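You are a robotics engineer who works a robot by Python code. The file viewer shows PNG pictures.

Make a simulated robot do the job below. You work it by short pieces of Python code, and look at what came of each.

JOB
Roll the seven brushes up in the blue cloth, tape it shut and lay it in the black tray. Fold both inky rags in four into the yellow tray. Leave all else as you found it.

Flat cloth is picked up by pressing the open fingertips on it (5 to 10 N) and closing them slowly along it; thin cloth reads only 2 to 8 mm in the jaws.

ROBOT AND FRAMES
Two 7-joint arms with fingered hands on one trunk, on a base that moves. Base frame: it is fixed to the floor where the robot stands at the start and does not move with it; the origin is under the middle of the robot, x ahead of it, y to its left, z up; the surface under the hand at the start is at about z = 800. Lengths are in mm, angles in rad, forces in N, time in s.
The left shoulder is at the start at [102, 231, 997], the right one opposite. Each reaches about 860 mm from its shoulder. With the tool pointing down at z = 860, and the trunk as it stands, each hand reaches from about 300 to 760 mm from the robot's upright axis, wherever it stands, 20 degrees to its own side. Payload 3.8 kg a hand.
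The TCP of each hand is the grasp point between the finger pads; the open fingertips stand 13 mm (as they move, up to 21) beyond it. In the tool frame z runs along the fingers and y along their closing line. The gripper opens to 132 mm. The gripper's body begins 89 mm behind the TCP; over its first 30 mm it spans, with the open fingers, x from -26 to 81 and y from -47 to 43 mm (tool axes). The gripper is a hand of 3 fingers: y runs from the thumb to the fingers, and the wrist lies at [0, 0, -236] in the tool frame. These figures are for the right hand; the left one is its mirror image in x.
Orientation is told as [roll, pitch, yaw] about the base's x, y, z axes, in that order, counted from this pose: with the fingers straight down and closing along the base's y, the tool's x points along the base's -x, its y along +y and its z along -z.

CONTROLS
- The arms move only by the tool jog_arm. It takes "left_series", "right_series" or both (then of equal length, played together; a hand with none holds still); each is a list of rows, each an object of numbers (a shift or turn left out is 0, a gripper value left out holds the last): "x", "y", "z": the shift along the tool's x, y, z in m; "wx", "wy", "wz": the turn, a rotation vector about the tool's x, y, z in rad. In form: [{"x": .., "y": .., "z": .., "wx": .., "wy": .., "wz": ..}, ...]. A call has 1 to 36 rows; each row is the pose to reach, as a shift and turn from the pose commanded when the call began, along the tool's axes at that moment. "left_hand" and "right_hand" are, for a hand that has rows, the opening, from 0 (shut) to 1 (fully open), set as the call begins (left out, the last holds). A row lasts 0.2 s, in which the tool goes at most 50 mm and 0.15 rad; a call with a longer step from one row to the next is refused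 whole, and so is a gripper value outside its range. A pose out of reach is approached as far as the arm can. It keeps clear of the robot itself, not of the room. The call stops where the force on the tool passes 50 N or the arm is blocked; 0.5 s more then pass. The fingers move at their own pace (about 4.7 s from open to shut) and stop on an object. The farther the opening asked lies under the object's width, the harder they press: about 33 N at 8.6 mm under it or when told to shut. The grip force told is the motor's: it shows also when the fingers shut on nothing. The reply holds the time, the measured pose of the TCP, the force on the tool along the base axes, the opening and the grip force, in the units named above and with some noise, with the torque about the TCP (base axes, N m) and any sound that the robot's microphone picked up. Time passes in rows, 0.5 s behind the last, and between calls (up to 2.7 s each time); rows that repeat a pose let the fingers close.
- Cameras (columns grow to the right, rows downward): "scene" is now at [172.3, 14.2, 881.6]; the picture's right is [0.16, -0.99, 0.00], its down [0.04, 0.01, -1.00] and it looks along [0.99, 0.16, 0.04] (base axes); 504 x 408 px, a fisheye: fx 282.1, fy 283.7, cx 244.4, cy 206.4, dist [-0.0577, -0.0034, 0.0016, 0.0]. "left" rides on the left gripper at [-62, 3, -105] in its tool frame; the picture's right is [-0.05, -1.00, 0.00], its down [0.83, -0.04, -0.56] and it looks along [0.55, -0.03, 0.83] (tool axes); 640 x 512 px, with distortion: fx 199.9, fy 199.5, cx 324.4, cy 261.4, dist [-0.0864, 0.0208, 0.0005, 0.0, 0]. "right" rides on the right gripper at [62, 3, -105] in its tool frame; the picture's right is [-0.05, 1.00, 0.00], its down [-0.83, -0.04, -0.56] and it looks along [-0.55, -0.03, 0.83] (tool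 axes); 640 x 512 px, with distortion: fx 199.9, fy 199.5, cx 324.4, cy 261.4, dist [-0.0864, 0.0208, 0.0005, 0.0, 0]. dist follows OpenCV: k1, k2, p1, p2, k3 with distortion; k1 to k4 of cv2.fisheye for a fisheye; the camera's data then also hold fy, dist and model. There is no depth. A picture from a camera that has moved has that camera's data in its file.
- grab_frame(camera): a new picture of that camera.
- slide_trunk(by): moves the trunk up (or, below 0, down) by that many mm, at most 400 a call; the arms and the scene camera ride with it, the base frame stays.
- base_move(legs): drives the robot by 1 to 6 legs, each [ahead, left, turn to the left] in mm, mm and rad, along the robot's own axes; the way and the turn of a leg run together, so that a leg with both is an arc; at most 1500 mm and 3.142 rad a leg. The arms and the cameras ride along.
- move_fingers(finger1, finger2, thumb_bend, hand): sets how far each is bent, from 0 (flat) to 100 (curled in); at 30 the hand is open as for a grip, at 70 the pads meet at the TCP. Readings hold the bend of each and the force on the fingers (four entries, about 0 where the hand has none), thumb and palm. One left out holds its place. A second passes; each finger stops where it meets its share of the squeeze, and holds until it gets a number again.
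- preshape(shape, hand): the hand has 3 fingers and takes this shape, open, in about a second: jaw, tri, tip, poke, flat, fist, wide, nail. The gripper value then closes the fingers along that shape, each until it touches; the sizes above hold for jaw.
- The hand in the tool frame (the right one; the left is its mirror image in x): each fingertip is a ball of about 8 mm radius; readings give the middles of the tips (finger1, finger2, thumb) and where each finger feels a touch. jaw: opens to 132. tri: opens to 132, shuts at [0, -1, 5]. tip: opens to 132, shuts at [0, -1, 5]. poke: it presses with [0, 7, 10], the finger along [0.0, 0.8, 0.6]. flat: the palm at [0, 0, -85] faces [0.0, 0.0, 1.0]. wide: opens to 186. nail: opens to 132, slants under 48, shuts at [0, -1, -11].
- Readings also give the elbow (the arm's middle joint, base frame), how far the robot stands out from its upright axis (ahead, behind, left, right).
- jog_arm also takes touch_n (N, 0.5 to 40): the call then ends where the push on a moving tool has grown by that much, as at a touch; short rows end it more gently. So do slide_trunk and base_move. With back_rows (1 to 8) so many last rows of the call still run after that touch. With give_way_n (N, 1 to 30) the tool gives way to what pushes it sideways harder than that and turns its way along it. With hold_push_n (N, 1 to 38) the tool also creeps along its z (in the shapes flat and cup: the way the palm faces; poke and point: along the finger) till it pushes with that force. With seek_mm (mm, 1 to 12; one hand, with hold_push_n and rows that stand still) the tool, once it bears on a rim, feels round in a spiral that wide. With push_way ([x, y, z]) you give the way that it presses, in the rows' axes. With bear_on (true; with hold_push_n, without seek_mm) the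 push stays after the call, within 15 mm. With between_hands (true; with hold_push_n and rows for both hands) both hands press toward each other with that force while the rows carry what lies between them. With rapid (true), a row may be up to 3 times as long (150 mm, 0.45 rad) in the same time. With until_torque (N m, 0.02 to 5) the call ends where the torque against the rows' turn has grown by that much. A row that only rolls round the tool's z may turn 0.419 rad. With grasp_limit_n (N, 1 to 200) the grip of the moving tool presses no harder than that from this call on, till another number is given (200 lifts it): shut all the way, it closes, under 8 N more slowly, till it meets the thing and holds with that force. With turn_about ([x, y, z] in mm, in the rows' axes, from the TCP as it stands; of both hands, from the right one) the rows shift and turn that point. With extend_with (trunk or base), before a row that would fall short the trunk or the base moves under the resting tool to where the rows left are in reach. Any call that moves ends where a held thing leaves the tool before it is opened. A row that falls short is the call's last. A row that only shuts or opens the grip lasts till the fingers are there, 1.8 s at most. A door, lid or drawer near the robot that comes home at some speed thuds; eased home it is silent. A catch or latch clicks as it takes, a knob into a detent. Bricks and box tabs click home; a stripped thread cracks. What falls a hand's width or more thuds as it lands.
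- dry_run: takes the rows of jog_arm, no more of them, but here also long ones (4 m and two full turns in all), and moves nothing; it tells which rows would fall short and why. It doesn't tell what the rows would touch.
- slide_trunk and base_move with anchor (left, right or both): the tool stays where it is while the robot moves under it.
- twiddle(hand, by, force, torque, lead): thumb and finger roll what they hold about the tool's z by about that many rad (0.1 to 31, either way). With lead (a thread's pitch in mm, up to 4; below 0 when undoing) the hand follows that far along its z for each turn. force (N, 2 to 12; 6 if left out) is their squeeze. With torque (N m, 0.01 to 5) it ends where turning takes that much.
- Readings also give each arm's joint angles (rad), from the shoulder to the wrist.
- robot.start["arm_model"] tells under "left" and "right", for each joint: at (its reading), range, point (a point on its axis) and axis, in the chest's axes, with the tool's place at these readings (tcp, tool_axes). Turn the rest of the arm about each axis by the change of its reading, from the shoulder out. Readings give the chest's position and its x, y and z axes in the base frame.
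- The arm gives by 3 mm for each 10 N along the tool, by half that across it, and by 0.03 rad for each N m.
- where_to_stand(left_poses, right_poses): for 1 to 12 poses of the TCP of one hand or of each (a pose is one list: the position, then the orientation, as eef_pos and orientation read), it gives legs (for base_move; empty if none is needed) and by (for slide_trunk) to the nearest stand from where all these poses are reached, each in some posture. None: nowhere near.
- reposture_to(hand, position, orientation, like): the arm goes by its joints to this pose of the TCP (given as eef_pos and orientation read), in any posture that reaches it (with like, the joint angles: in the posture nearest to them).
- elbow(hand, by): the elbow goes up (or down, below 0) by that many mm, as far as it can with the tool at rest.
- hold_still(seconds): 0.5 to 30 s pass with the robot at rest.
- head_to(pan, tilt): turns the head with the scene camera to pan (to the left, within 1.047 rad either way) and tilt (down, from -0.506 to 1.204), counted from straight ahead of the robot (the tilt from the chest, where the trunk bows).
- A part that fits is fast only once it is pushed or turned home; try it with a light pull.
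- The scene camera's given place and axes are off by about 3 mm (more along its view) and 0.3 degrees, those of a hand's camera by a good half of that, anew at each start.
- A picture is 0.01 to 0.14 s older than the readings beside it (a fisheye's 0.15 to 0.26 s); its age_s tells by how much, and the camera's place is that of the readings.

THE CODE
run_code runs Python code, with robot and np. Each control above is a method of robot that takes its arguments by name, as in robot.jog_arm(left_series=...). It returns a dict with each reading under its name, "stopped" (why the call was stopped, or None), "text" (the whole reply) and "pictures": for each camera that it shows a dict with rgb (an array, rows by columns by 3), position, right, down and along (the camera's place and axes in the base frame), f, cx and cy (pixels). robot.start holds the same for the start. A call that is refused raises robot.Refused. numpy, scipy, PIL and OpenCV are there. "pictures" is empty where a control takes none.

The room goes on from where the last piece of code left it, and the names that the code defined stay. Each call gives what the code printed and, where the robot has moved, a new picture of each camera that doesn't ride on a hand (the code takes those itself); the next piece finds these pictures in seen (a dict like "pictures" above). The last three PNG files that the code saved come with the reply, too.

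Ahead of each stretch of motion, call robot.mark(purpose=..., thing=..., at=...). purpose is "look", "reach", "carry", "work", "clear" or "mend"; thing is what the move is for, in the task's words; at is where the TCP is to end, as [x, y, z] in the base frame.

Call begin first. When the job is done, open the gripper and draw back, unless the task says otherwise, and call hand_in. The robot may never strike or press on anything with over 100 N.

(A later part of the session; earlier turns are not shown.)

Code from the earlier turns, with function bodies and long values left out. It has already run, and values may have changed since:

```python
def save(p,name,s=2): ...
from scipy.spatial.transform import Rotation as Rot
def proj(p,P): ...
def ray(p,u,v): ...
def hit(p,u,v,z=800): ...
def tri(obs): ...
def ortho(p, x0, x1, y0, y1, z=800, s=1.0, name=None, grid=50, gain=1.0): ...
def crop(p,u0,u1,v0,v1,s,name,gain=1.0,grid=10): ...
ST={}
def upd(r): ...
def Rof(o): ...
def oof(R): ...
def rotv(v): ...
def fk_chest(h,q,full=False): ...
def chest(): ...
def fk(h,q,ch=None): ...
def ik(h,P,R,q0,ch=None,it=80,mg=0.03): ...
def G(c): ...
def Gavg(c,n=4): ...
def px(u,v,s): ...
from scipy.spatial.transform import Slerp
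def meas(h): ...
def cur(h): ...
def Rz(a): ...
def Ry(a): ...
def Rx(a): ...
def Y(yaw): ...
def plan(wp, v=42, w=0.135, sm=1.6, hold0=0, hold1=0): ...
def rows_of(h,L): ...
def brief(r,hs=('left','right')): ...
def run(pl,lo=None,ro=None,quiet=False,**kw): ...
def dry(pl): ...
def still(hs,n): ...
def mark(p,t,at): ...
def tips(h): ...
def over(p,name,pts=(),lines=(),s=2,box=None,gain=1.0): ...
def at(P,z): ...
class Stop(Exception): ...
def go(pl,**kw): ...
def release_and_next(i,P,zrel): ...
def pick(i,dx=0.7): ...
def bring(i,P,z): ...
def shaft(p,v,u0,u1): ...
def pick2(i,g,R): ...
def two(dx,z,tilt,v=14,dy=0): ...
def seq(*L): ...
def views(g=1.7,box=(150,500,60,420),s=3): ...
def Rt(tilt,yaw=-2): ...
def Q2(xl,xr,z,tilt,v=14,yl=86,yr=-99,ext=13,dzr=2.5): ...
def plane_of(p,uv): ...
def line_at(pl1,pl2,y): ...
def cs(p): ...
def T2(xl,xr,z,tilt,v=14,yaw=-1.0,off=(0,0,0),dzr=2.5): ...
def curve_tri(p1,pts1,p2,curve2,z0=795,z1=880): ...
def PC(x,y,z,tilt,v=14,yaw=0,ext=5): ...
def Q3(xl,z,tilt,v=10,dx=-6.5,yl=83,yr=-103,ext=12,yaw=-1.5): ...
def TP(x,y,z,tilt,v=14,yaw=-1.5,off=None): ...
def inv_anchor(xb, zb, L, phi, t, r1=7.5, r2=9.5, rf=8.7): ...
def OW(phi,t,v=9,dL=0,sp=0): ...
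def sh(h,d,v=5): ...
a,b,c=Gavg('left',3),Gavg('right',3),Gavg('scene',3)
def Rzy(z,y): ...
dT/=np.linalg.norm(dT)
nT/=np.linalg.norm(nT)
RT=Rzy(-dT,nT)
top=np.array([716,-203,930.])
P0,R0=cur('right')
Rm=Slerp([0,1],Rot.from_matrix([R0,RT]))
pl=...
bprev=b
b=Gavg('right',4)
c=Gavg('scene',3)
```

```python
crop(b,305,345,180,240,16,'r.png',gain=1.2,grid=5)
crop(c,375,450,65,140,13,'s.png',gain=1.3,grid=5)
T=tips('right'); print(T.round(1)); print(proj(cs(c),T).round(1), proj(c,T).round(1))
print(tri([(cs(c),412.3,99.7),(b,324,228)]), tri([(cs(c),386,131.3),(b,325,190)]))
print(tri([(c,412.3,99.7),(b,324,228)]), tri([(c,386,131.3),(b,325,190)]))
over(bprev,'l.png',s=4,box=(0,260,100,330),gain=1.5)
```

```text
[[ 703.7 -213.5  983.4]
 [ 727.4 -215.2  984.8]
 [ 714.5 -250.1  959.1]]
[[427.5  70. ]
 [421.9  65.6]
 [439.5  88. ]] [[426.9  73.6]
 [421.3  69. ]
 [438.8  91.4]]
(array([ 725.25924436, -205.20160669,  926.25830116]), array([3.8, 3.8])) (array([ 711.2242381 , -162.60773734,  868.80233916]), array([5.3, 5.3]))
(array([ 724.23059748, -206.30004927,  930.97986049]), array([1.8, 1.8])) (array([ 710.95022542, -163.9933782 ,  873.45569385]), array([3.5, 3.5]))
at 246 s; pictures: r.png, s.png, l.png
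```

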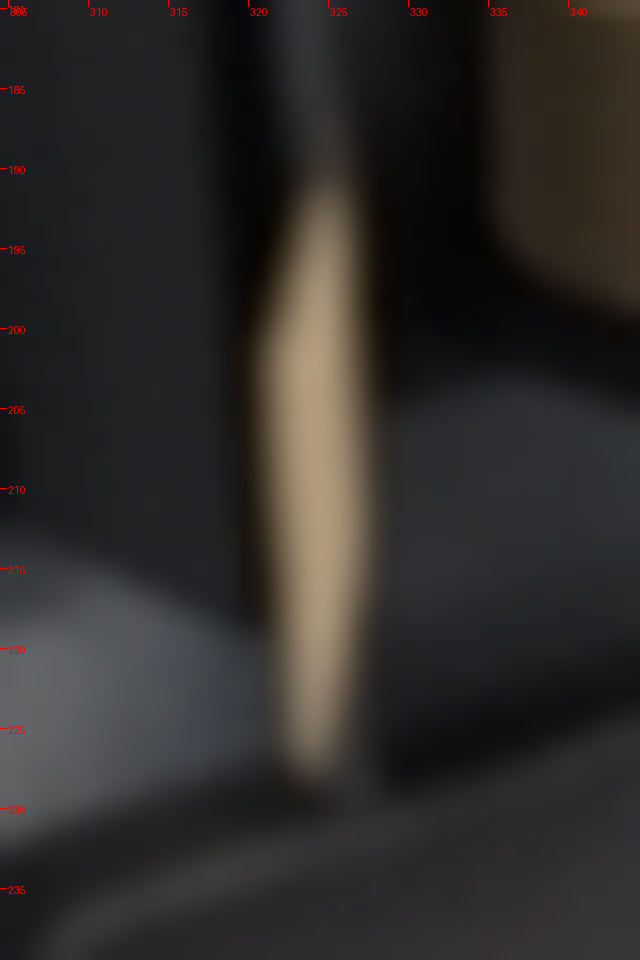

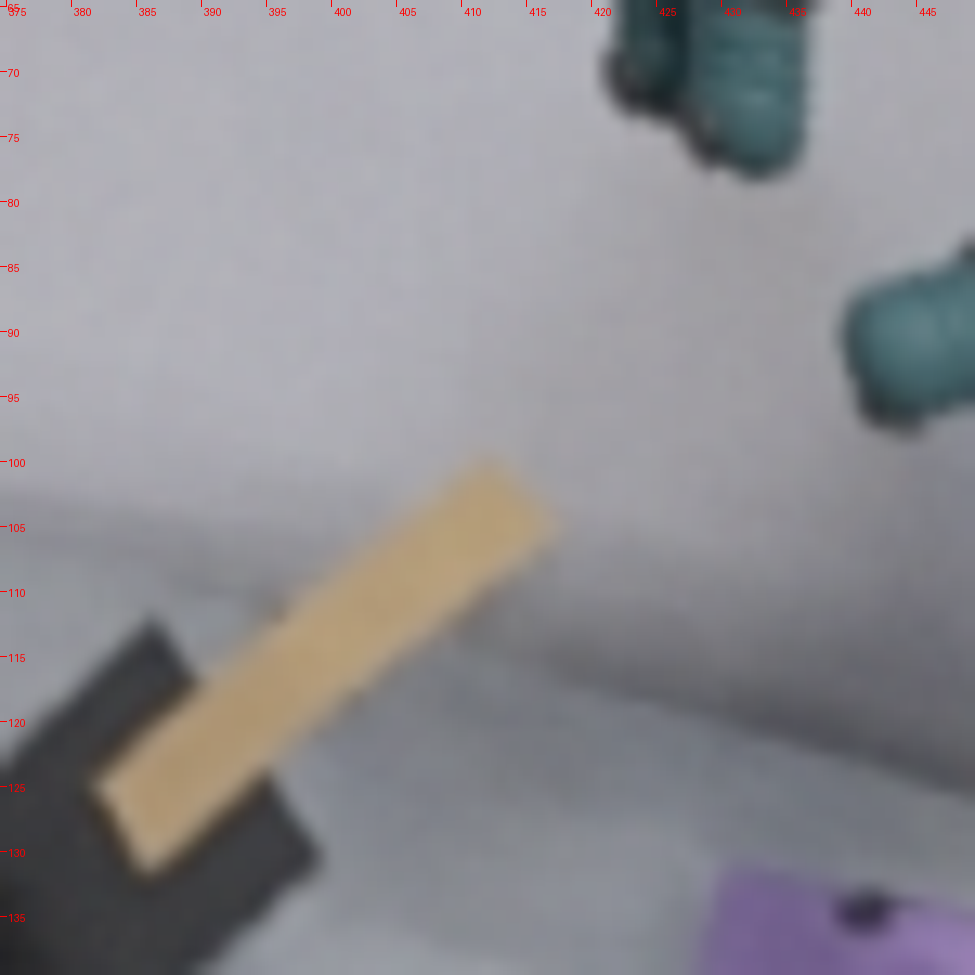

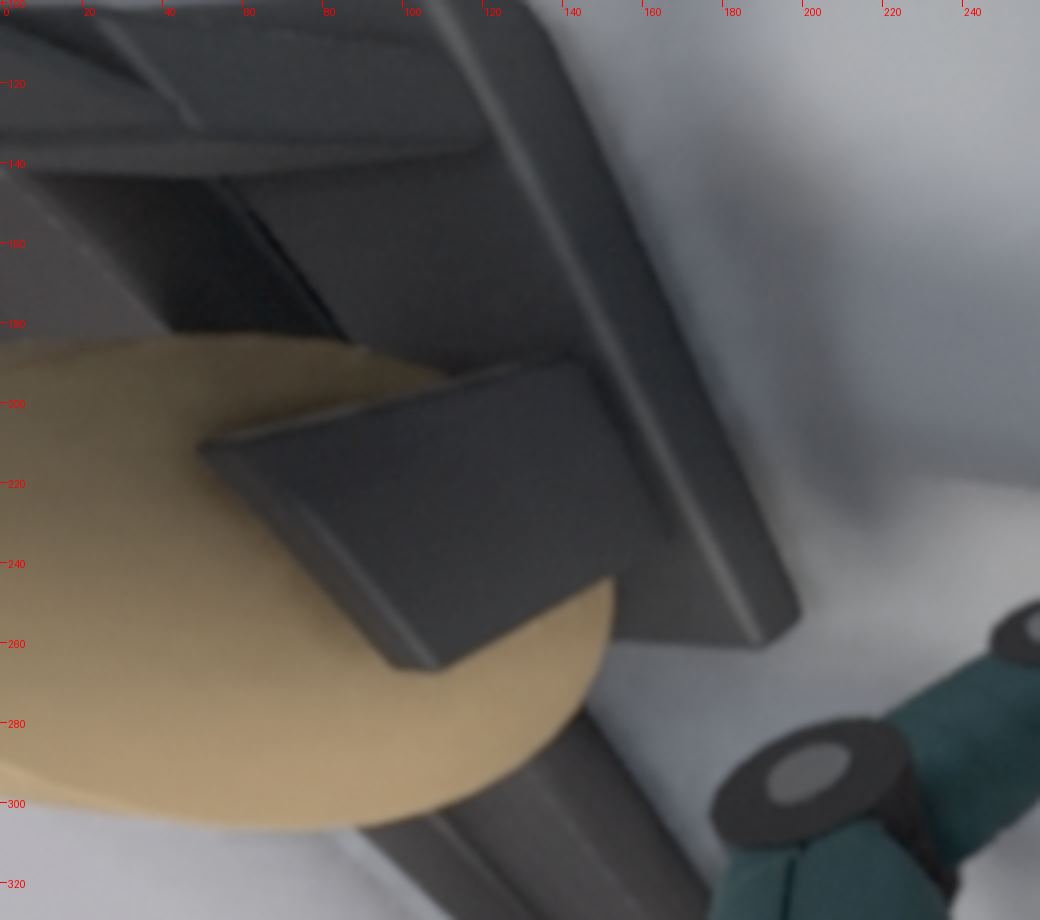

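```python
K=[tri([(c,412.3-5.6,99.7+.5),(b,323.7,228.5)]),tri([(c,417.6-5.6,104.8+.5),(b,321.5,202)]),tri([(c,381.7-5.6,124.8+.5),(b,327,212)]),tri([(c,386-5.6,131.5+.5),(b,325,190.5)])]
for k in K: print(k[0].round(1),k[1])
top=(K[0][0]+K[1][0])/2; bot=(K[2][0]+K[3][0])/2
print(top,bot,np.linalg.norm(top-bot),(top-bot)/np.linalg.norm(top-bot),np.linalg.norm(K[0][0]-K[1][0]),np.linalg.norm(K[2][0]-K[3][0]))
P,R=meas('right'); print((top-P)@R,(bot-P)@R)
```

```text
[ 729.9 -200.6  924.7] [0.1 0.1]
[ 705.5 -199.9  924.9] [0.5 0.5]
[ 741.4 -158.1  867.2] [2.1 2.1]
[ 715.  -157.9  867.2] [1.6 1.6]
[ 717.70191022 -200.25150261  924.79147078] [ 728.22888305 -158.00332697  867.22091287] 72.18098530749177 [-0.14584136 -0.58530894  0.7975862 ] 24.447666112448655 26.417406172899078
[-0.90840376 -1.41219615 61.34399004] [ -9.12306001  -0.19051785 133.04560484]
at 246 s; pictures: none, as the robot has not moved
```

```python
p1,p2,p3=hit(b,292,162.5,822),hit(b,361,153,822),hit(b,298,211,822)
print(p1,p2,p3,np.degrees(np.arctan2(-(p2-p1)[0],(p2-p1)[1])),np.degrees(np.arctan2((p3-p1)[1],(p3-p1)[0])))
q1,q2=hit(cs(c),313,156.5,820),hit(cs(c),385,166,820); print(q1,q2,np.degrees(np.arctan2(-(q1-q2)[0],(q1-q2)[1])))
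```

```text
[ 685.98664776 -170.32002372  822.        ] [691.29386266 -53.35946327 822.        ] [ 748.43428384 -173.23622267  822.        ] -2.598077256023357 -2.6736735746634177
[681.00415067 -48.88943935 820.        ] [ 678.15369818 -166.46724167  820.        ] -1.3887562950097316
at 246 s; pictures: none, as the robot has not moved
```

```python
top=np.array([717,-200.6,925.])
PT=top-7*dT
mark('reach','tape',PT)
r=go(plan({'right':[(PT+18*dT,RT,20),(PT,RT,9)]}),quiet=True)
b=Gavg('right',2); over(b,'l.png',s=6,box=(260,400,170,310),gain=1.5)
r=go(still(['right'],5),ro=0,grasp_limit_n=12)
b=Gavg('right',3); c=Gavg('scene',3)
over(b,'r.png',s=6,box=(260,400,170,310),gain=1.5)
crop(c,355,450,55,150,10,'s.png',gain=1.3,grid=5)
```

```text
t 250.1 stopped: None
  right [717.0, -195.5, 918.8] [35.6 -0.2 -2.8] F [-0.5, 2.3, -0.3] w 0.0 grip 11.8 tips [[11.5, 2.2, 3.9], [-12.2, 1.9, 5.6], [-0.1, -5.9, 4.5]] q [1.588, 1.009, -1.635, 1.114, 2.466, -1.054, -1.405]
  >> left_mean force: [-0.76, -0.11, 0.34]
  >> right_mean force: [-0.32, 1.02, -0.29]
  >> right joints allow a turn about the tool's z of: [4.538, -1.745]
at 250 s; pictures: scene, l.png, r.png, s.png
```

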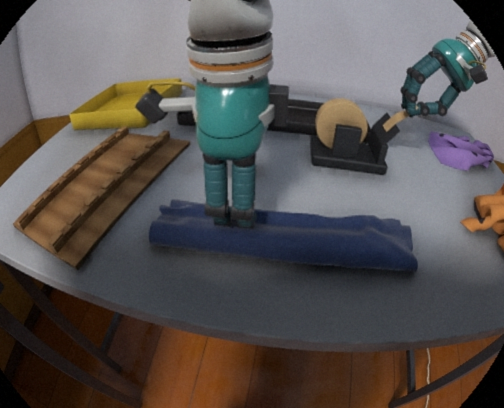

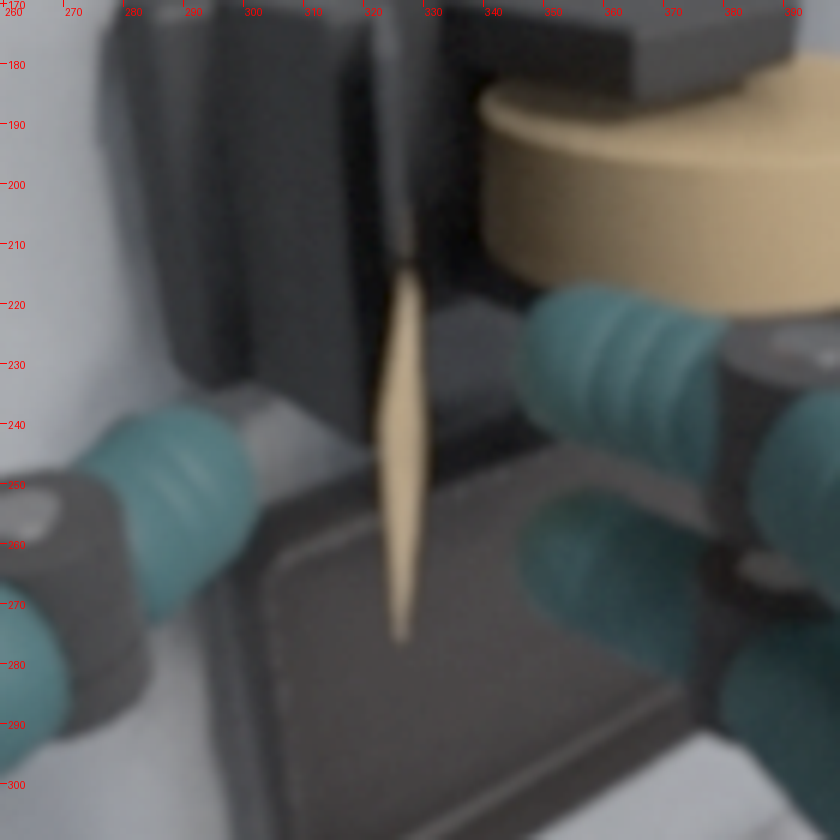

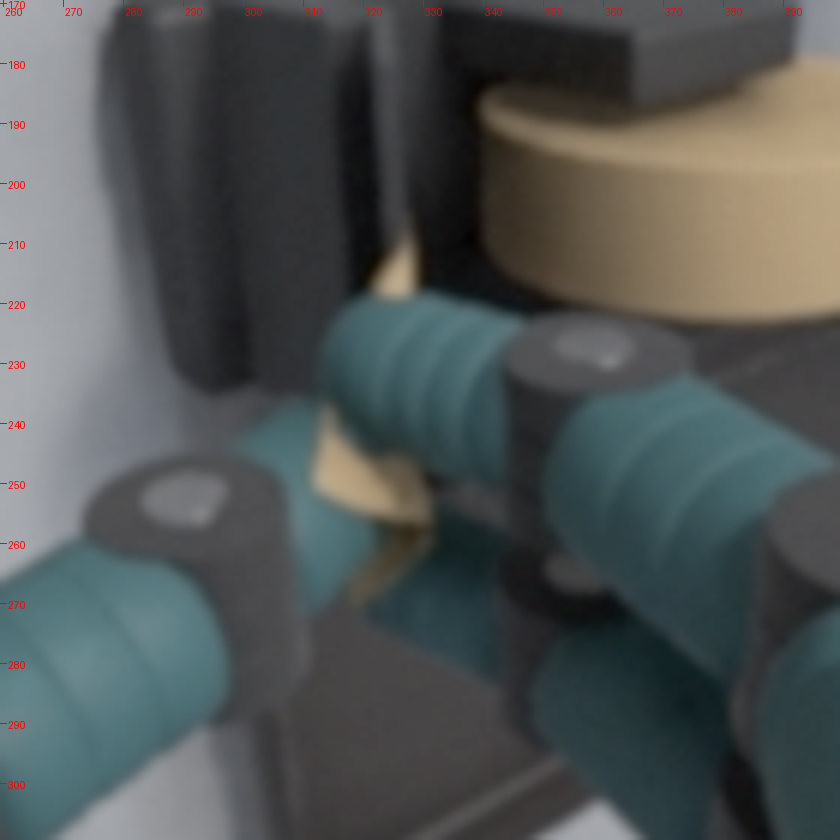

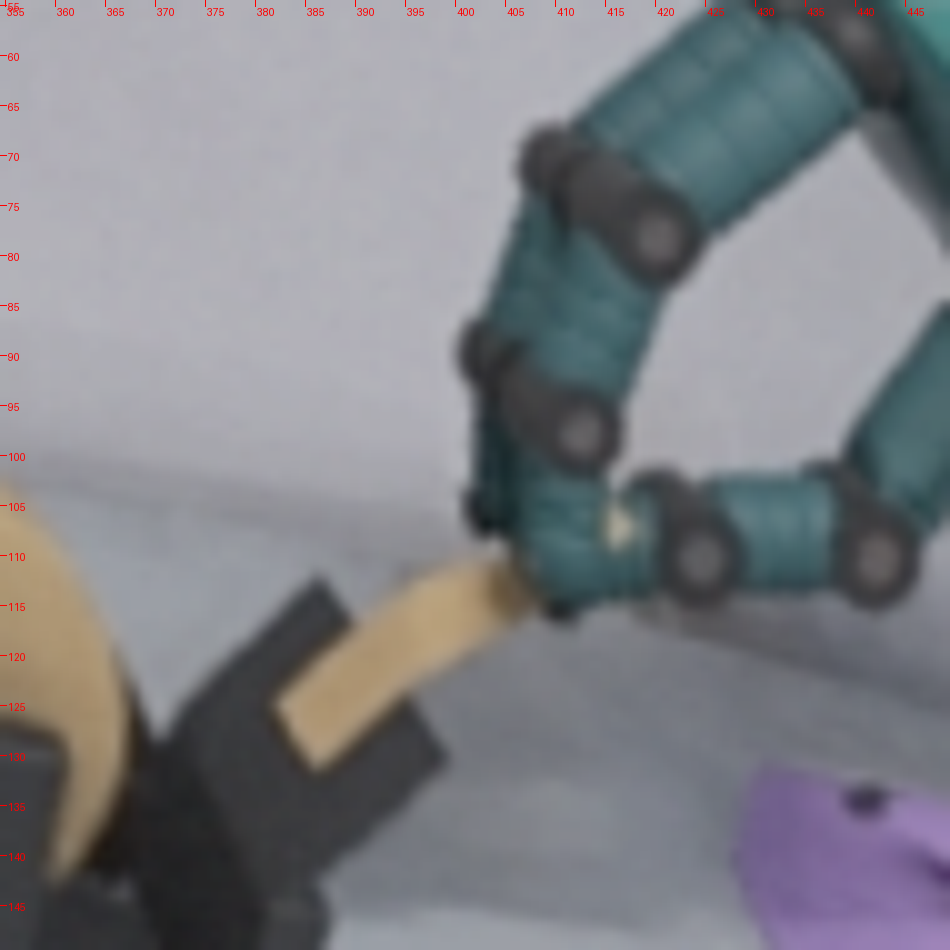

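```python
Q=top-50*dT
def pp(ang,rr): f=np.radians(ang); return Q+rr*(np.cos(f)*dT+np.sin(f)*nT)+5*dT
def RTa(a): return Rot.from_rotvec(np.radians(a)*np.cross(dT,nT)).as_matrix()@RT
pl=plan({'right':[(pp(20,37),RTa(6),8),(pp(42,38),RTa(14),8),(pp(48,52),RTa(20),5),(pp(48,70),RTa(24),6)]},sm=1.3)
mark('work','tape',pl['right'][-1][0])
r=run(pl,touch_n=9)
b=Gavg('right',3); c=Gavg('scene',3)
over(b,'r.png',s=5,box=(240,420,120,310),gain=1.5)
crop(c,330,450,35,165,8,'s.png',gain=1.3,grid=10)
```

```text
t 253.2 stopped: None
  right [719.1, -159.4, 957.2] [11.6 -0.3 -3.1] F [-0.2, 0.1, -0.1] w 0.0 grip 12.3 tips [[11.5, 2.2, 3.9], [-12.2, 1.9, 5.6], [-0.3, -6.0, 4.0]] q [1.899, 0.834, -1.868, 1.159, 2.208, -1.143, -0.995]
  >> right joints allow a turn about the tool's z of: [4.189, -2.094]
at 254 s; pictures: scene, r.png, s.png
```

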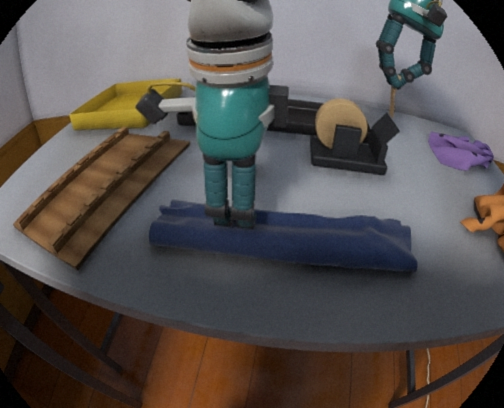

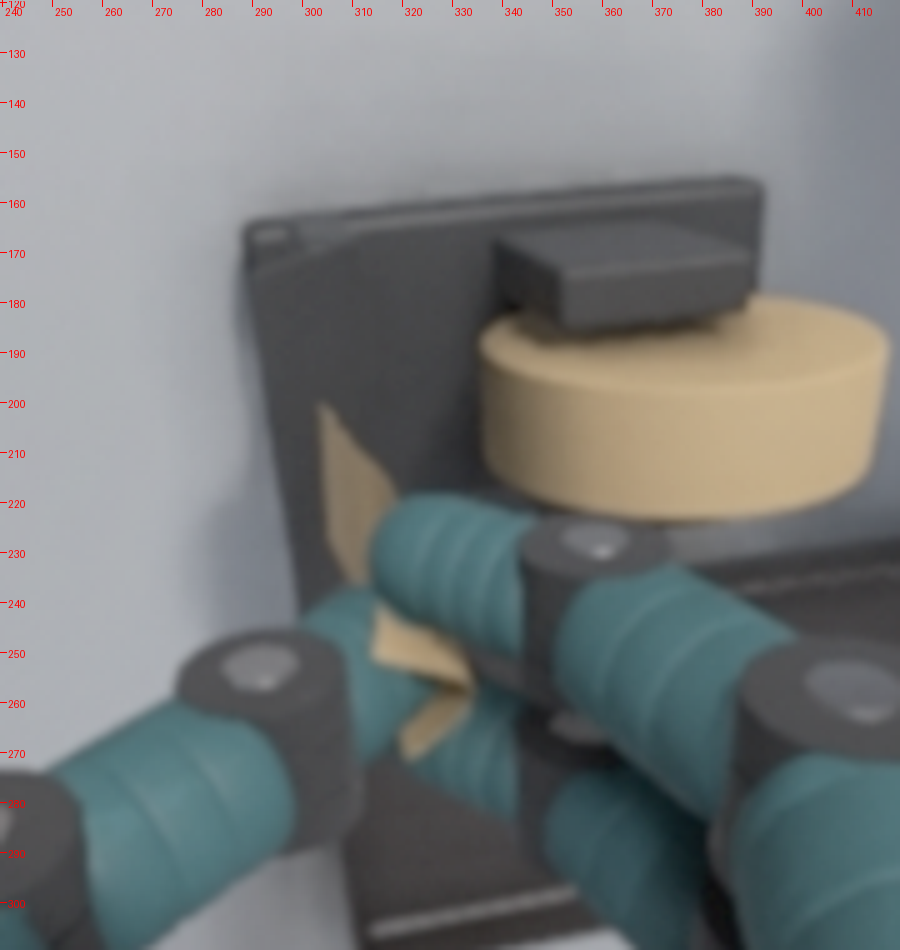

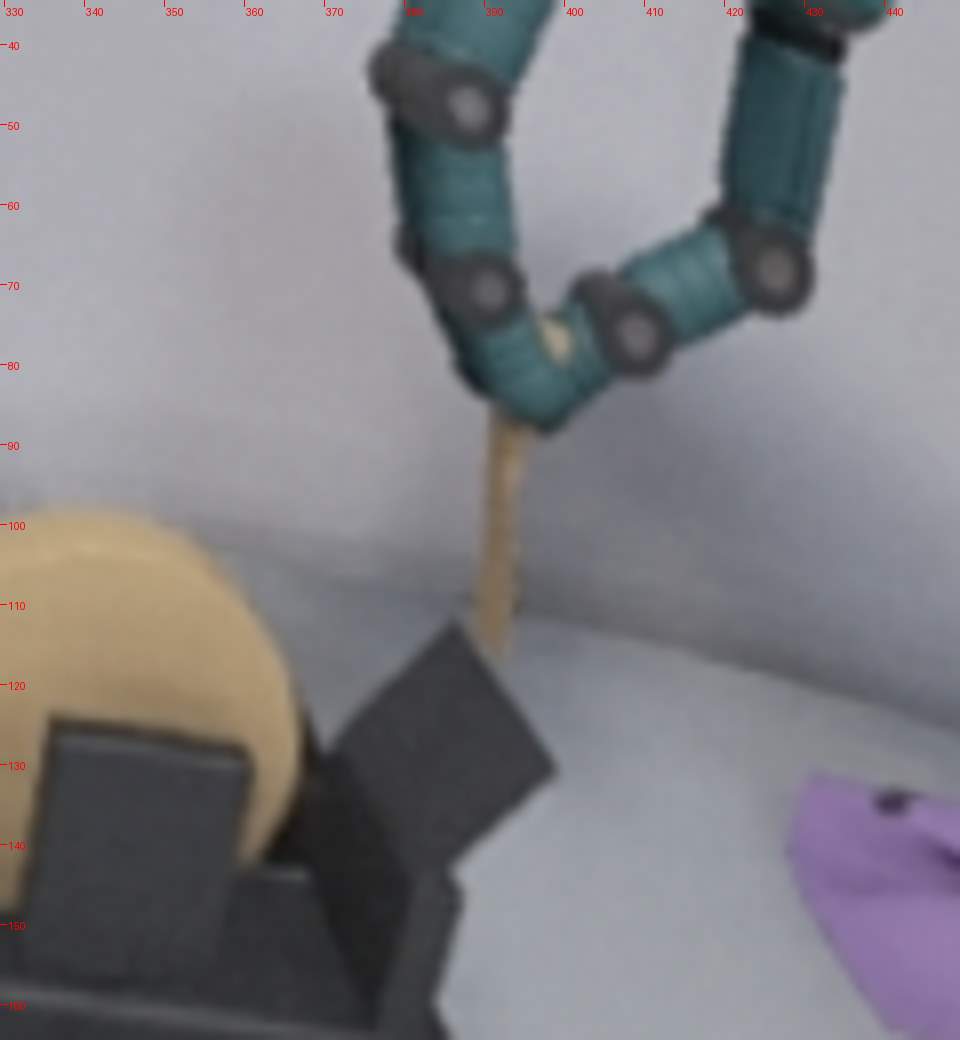

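```python
P0,R0=cur('right'); R1=Rt(18,-2); Rm=Slerp([0,1],Rot.from_matrix([R0,R1]))
PL,RL=cur('left'); f1=np.array([-12.4,20.0,4.8]); piv=PL+RL@f1
def LL(a,dz=0): R=Rx(-a)@RL; return (piv+[0,0,dz]-R@f1,R,20)
print((Rx(-28)@RL)[:,2])
pl=plan({'right':[(P0+[-8,4,16],Rm(.05).as_matrix(),14),((640,-120,965),Rm(.45).as_matrix(),35),((550,-50,925),Rm(.9).as_matrix(),35),((520,-24,902),R1,18)],
         'left':[LL(2),LL(16),LL(26),LL(28)]})
dry(pl)
mark('carry','tape',pl['right'][-1][0])
r=go(pl)
a,b,c=Gavg('left',3),Gavg('right',3),Gavg('scene',3)
over(a,'l.png',s=4,box=(200,440,170,420),gain=1.7)
over(b,'r.png',s=4,box=(210,430,110,340),gain=1.7)
over(c,'s.png',s=4,box=(120,470,100,300),gain=1.7)
```

```text
[ 0.20717035 -0.46928876 -0.85839881]
dry 16 rows: every row is in reach
left fingertips at the last pose, as now bent (base frame): [[538.0, 58.0, 825.0], [537.0, 37.0, 837.0], [577.0, 50.0, 840.0]]
right fingertips at the last pose, as now bent (base frame): [[516.0, -35.0, 898.0], [517.0, -11.0, 897.0], [525.0, -24.0, 896.0]]
t 260.7 stopped: None
  right [520.1, -23.9, 901.8] [17.7  0.  87.7] F [-0.2, -0.3, 0.5] w 0.0 grip 12.3 tips [[12.2, -1.8, 3.2], [-12.2, 1.9, 5.6], [0.1, -5.2, 4.3]] q [1.84, 0.62, -1.717, 1.573, 2.07, -1.272, -1.941]
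  left [555.5, 51.1, 839.6] [-14.   27.8  86.5] F [-0.5, 0.5, 0.5] w 22.8 grip 0.0 tips [[-12.4, 20.0, 4.8], [12.4, 19.8, 5.2], [-0.5, -20.8, 5.4]] q [1.827, 0.906, -2.086, 2.025, -2.168, 0.351, 1.883]
  >> left joints allow a turn about the tool's z of: [5.76, -1.571]
  >> right joints allow a turn about the tool's z of: [5.411, -1.047]
at 261 s; pictures: scene, l.png, r.png, s.png
```

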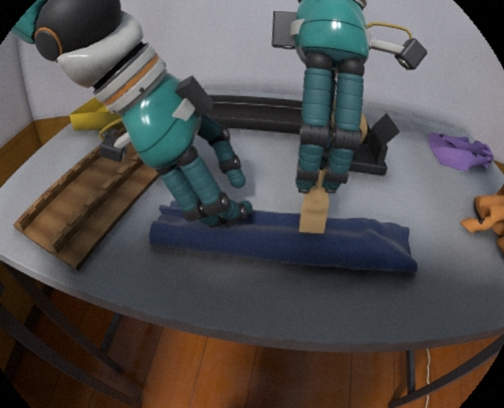

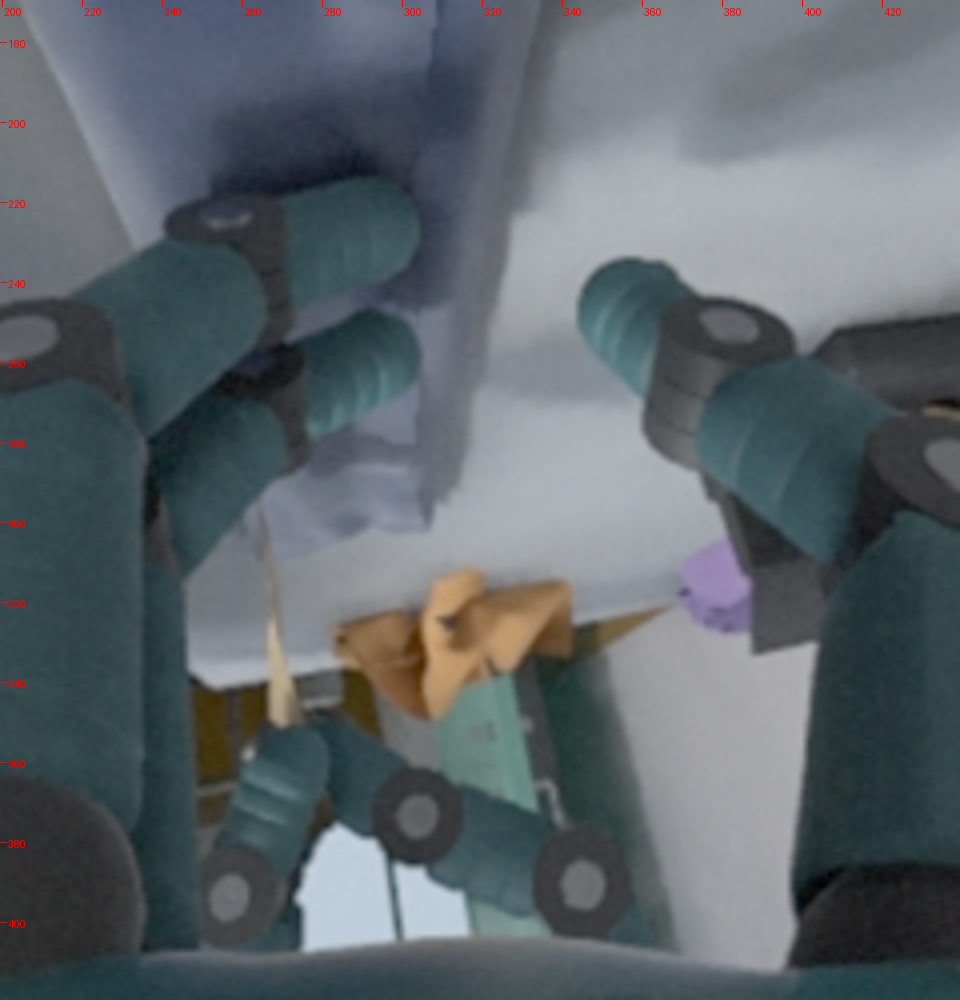

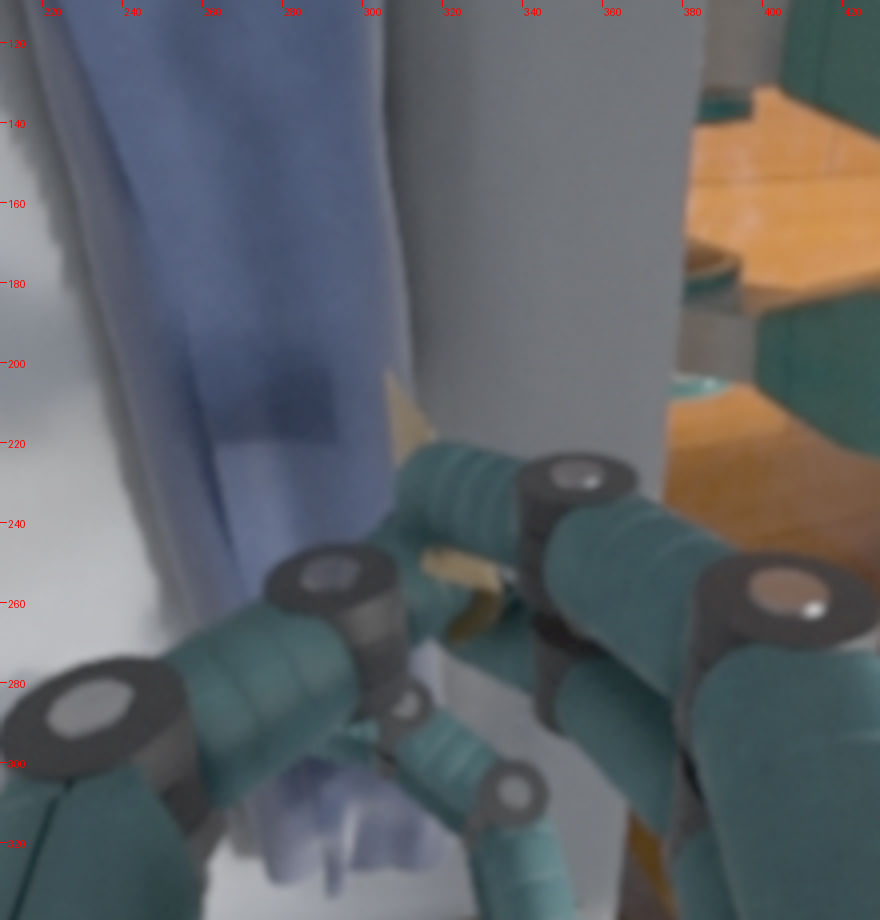

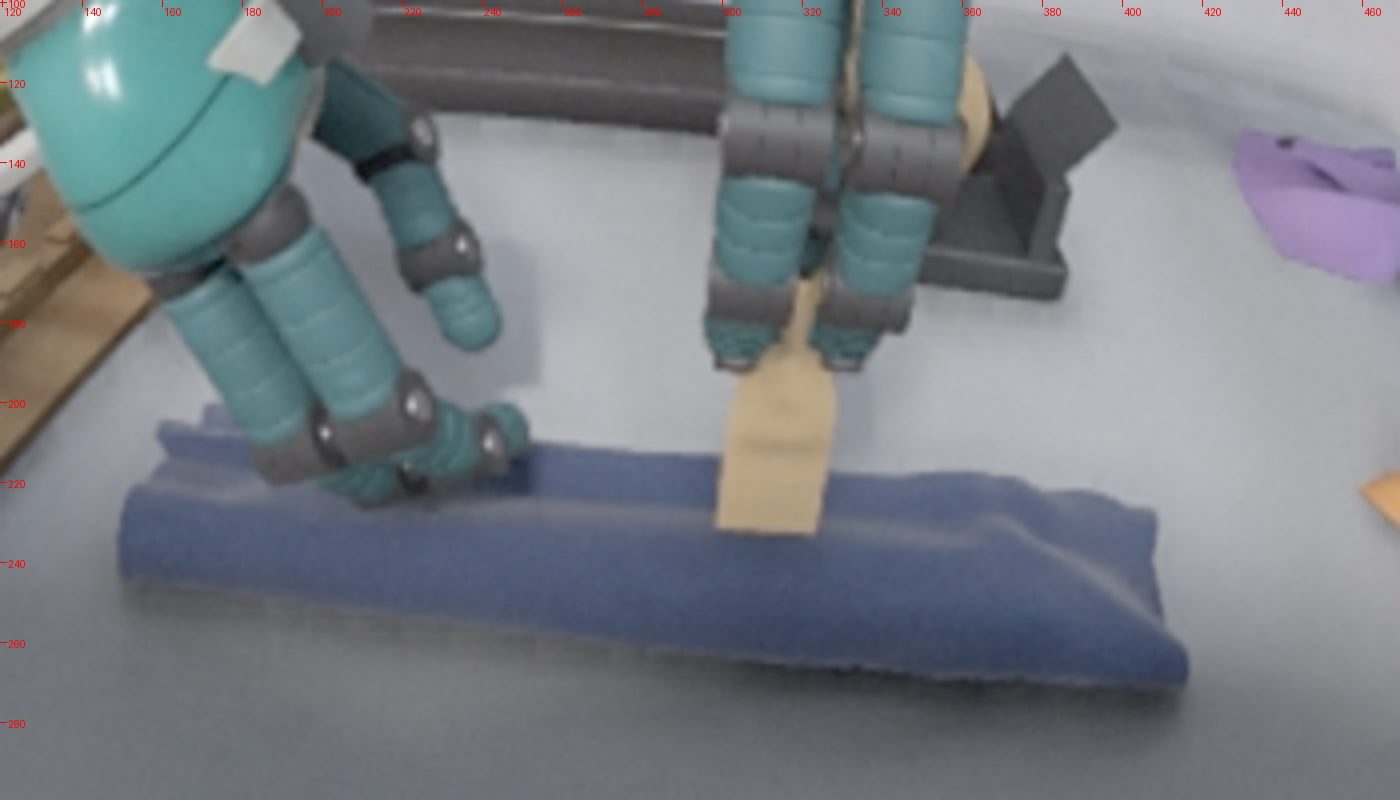

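```python
T=tips('right'); print(T.round(1),proj(c,T).round(1))
print('right corner',tri([(c,323.3-4,232.7),(b,306.5,201)]),tri([(cs(c),323.3,232.7),(b,306.5,201)]))
print('left corner (left frame)',tri([(cs(c),298.7,231.3),(a,264,297)]))
print('rear',[hit(b,u,v,812).round(1) for u,v in [(305.5,140),(309,170),(312.5,200)]])
print('front',[hit(b,u,v,810).round(1) for u,v in [(228,160),(237,195),(247,230)]])
print('seam',[hit(b,u,v,829).round(1) for u,v in [(243,160),(255,195),(263,225),(268,245)]])
print('seam via scene',curve_tri(b,[(243,160),(255,195),(263,225),(268,245)],c,[(250-4,210.5),(275-4,212),(298-4,213),(328-4,217.5),(345-4,218),(362-4,217)]))
print('seam left',[hit(a,u,v,826).round(1) for u,v in [(304,255),(304,275),(305,290)]],'front',[hit(a,u,v,807).round(1) for u,v in [(324,240),(318,270),(314,285)]])
```

```text
[[520.3 -36.1 898.2]
 [517.1 -11.6 897. ]
 [523.7 -24.1 896.1]] [[324.4 180.2]
 [296.7 181.1]
 [310.4 178.7]]
right corner (array([513.8081486 , -38.94409516, 841.5741325 ]), array([2.4, 2.4])) (array([512.33896578, -40.24955063, 838.92697876]), array([4.6, 4.6]))
left corner (left frame) (array([508.60556392, -19.64404811, 839.11984086]), array([0.1, 0.1]))
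rear [array([502.5, -80.4, 812. ]), array([502.7, -55.7, 812. ]), array([502.9, -27.5, 812. ])]
front [array([569. , -73.6, 810. ]), array([570.4, -44.6, 810. ]), array([571.4, -10.2, 810. ])]
seam [array([556.2, -73.2, 829. ]), array([554.2, -46. , 829. ]), array([554.4, -19.1, 829. ]), array([554.8,   1.4, 829. ])]
seam via scene [[556.6 -72.8 822.8   0.1]
 [554.5 -44.9 824.2   0.2]
 [554.5 -18.2 826.8   0.1]
 [555.    3.3 825.2   0.1]]
seam left [array([545.7,  23.8, 826. ]), array([546.1, -12.7, 826. ]), array([547.6, -52.8, 826. ])] front [array([565.9,  12.4, 807. ]), array([565. , -46.7, 807. ]), array([562.9, -91.4, 807. ])]
at 261 s; pictures: none, as the robot has not moved
```

```python
def PR(x,z,t,v=8,y=-22): R=Rt(t,-2); return (np.array([x,y,z])-R@np.array([0,-1.5,4.5]),R,v)
pl=plan({'right':[PR(524,880,28,10),PR(527,868,32,6)]},sm=1.3)
dry(plan({'right':[PR(524,880,28,10),PR(527,868,32,6),PR(557,837,36)]}))
mark('work','tape',PR(557,837,36)[0])
r=go(pl,grasp_limit_n=8)
a,b,c=Gavg('left',3),Gavg('right',3),Gavg('scene',3)
over(a,'l.png',s=6,box=(220,380,240,380),gain=1.7)
over(b,'r.png',s=5,box=(240,400,150,310),gain=1.7)
over(c,'s.png',s=6,box=(220,400,160,290),gain=1.7)
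```

```text
dry 11 rows: every row is in reach
right fingertips at the last pose, as now bent (base frame): [[557.0, -34.0, 837.0], [554.0, -9.0, 838.0], [561.0, -22.0, 835.0]]
t 262.3 stopped: None
  right [528.7, -21.2, 872.8] [31.8  0.2 88. ] F [-0.2, -0.2, 0.4] w 0.0 grip 8.7 tips [[11.1, -1.1, 4.8], [-12.2, 1.9, 5.6], [0.2, -4.5, 5.1]] q [1.71, 0.475, -1.698, 1.204, 2.227, -1.48, -2.182]
  >> right joints allow a turn about the tool's z of: [5.411, -0.873]
at 262 s; pictures: scene, l.png, r.png, s.png
```

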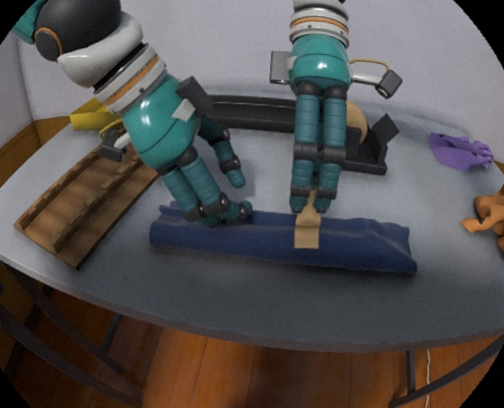

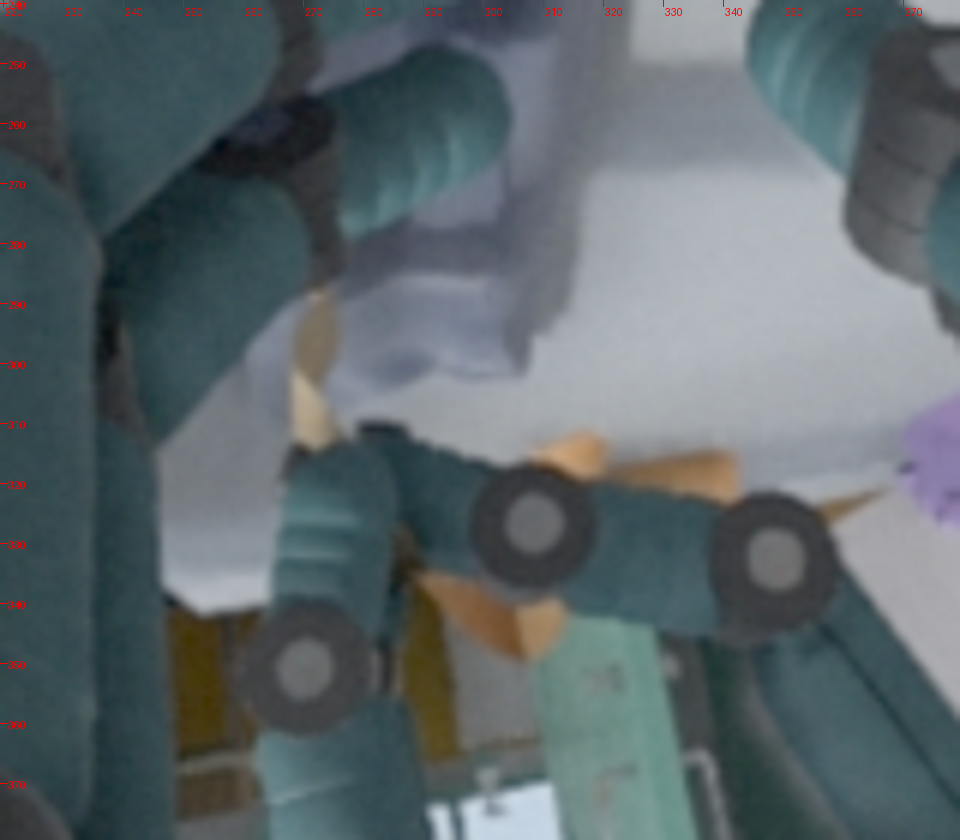

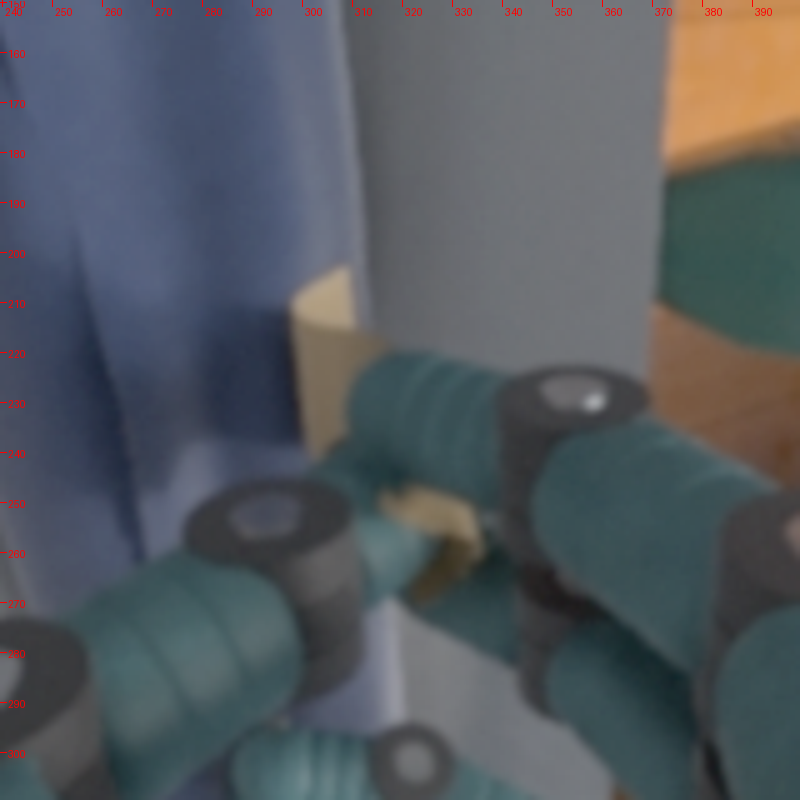

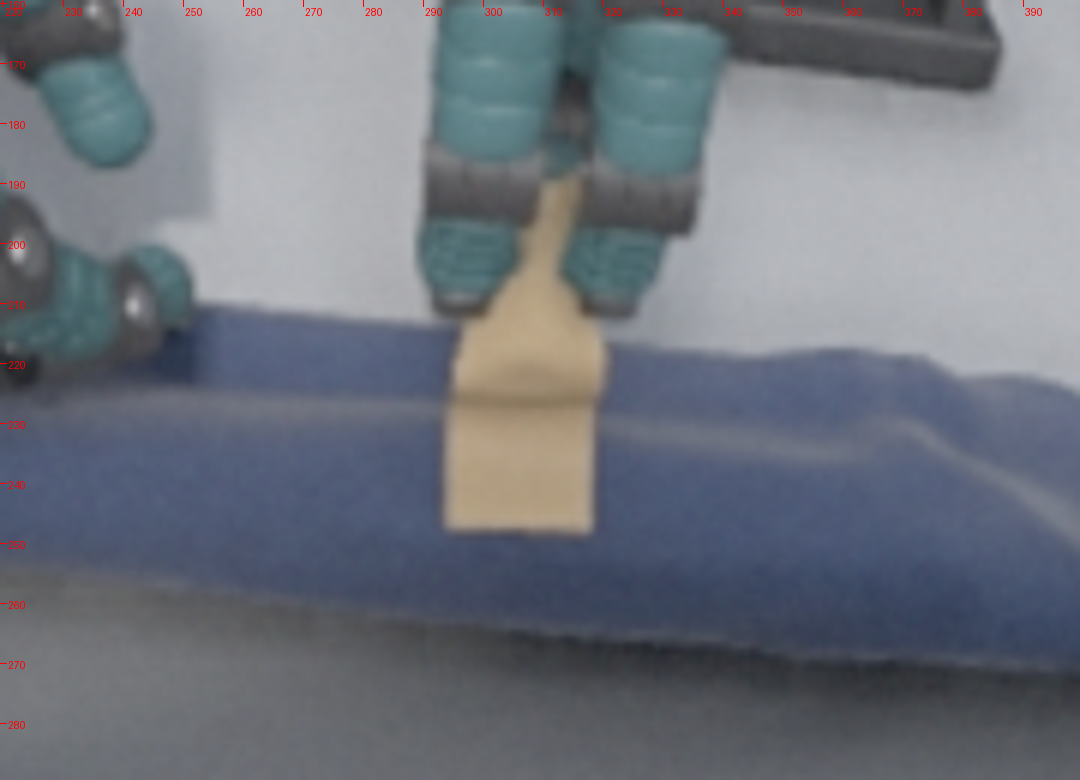

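```python
E,err=tri([(c,318.3-4,248.3),(b,309,202.5)]); print(E,err, tri([(c,318.3-4,226),(b,298,210)]))
bE=b; cE=c
def ar(el,L,t,v=7): f=np.radians(el); return PR(E[0]+L*np.cos(f),E[2]+L*np.sin(f),t,v)
print([ar(*x)[0].round(1) for x in [(55,53,34),(38,55,36),(26,56,37)]])
pl=plan({'right':[ar(55,53,34),ar(38,55,36),ar(26,56,37)]},sm=1.3)
r=go(pl)
a,b,c=Gavg('left',3),Gavg('right',3),Gavg('scene',3)
over(a,'l.png',s=6,box=(220,380,220,360),gain=1.7)
over(b,'r.png',s=5,box=(250,410,150,310),gain=1.7)
over(c,'s.png',s=6,box=(220,400,160,290),gain=1.7)
```

```text
[509.47109149 -36.92572613 822.84111981] [2.2 2.2] (array([526.2046266 , -36.97978415, 837.02495668]), array([0.4, 0.4]))
[array([541.1, -22. , 870.8]), array([554.2, -22. , 861.2]), array([561.3, -22.1, 851.9])]
t 264.3 stopped: None
  right [561.2, -21.5, 851.9] [36.7  0.1 87.8] F [-0.6, -0.4, 1.0] w 0.0 grip 8.2 tips [[11.1, -1.1, 4.8], [-12.2, 1.9, 5.6], [0.2, -4.5, 5.1]] q [1.634, 0.302, -1.679, 0.782, 2.239, -1.667, -2.384]
  >> right joints allow a turn about the tool's z of: [5.585, -0.698]
at 264 s; pictures: scene, l.png, r.png, s.png
```

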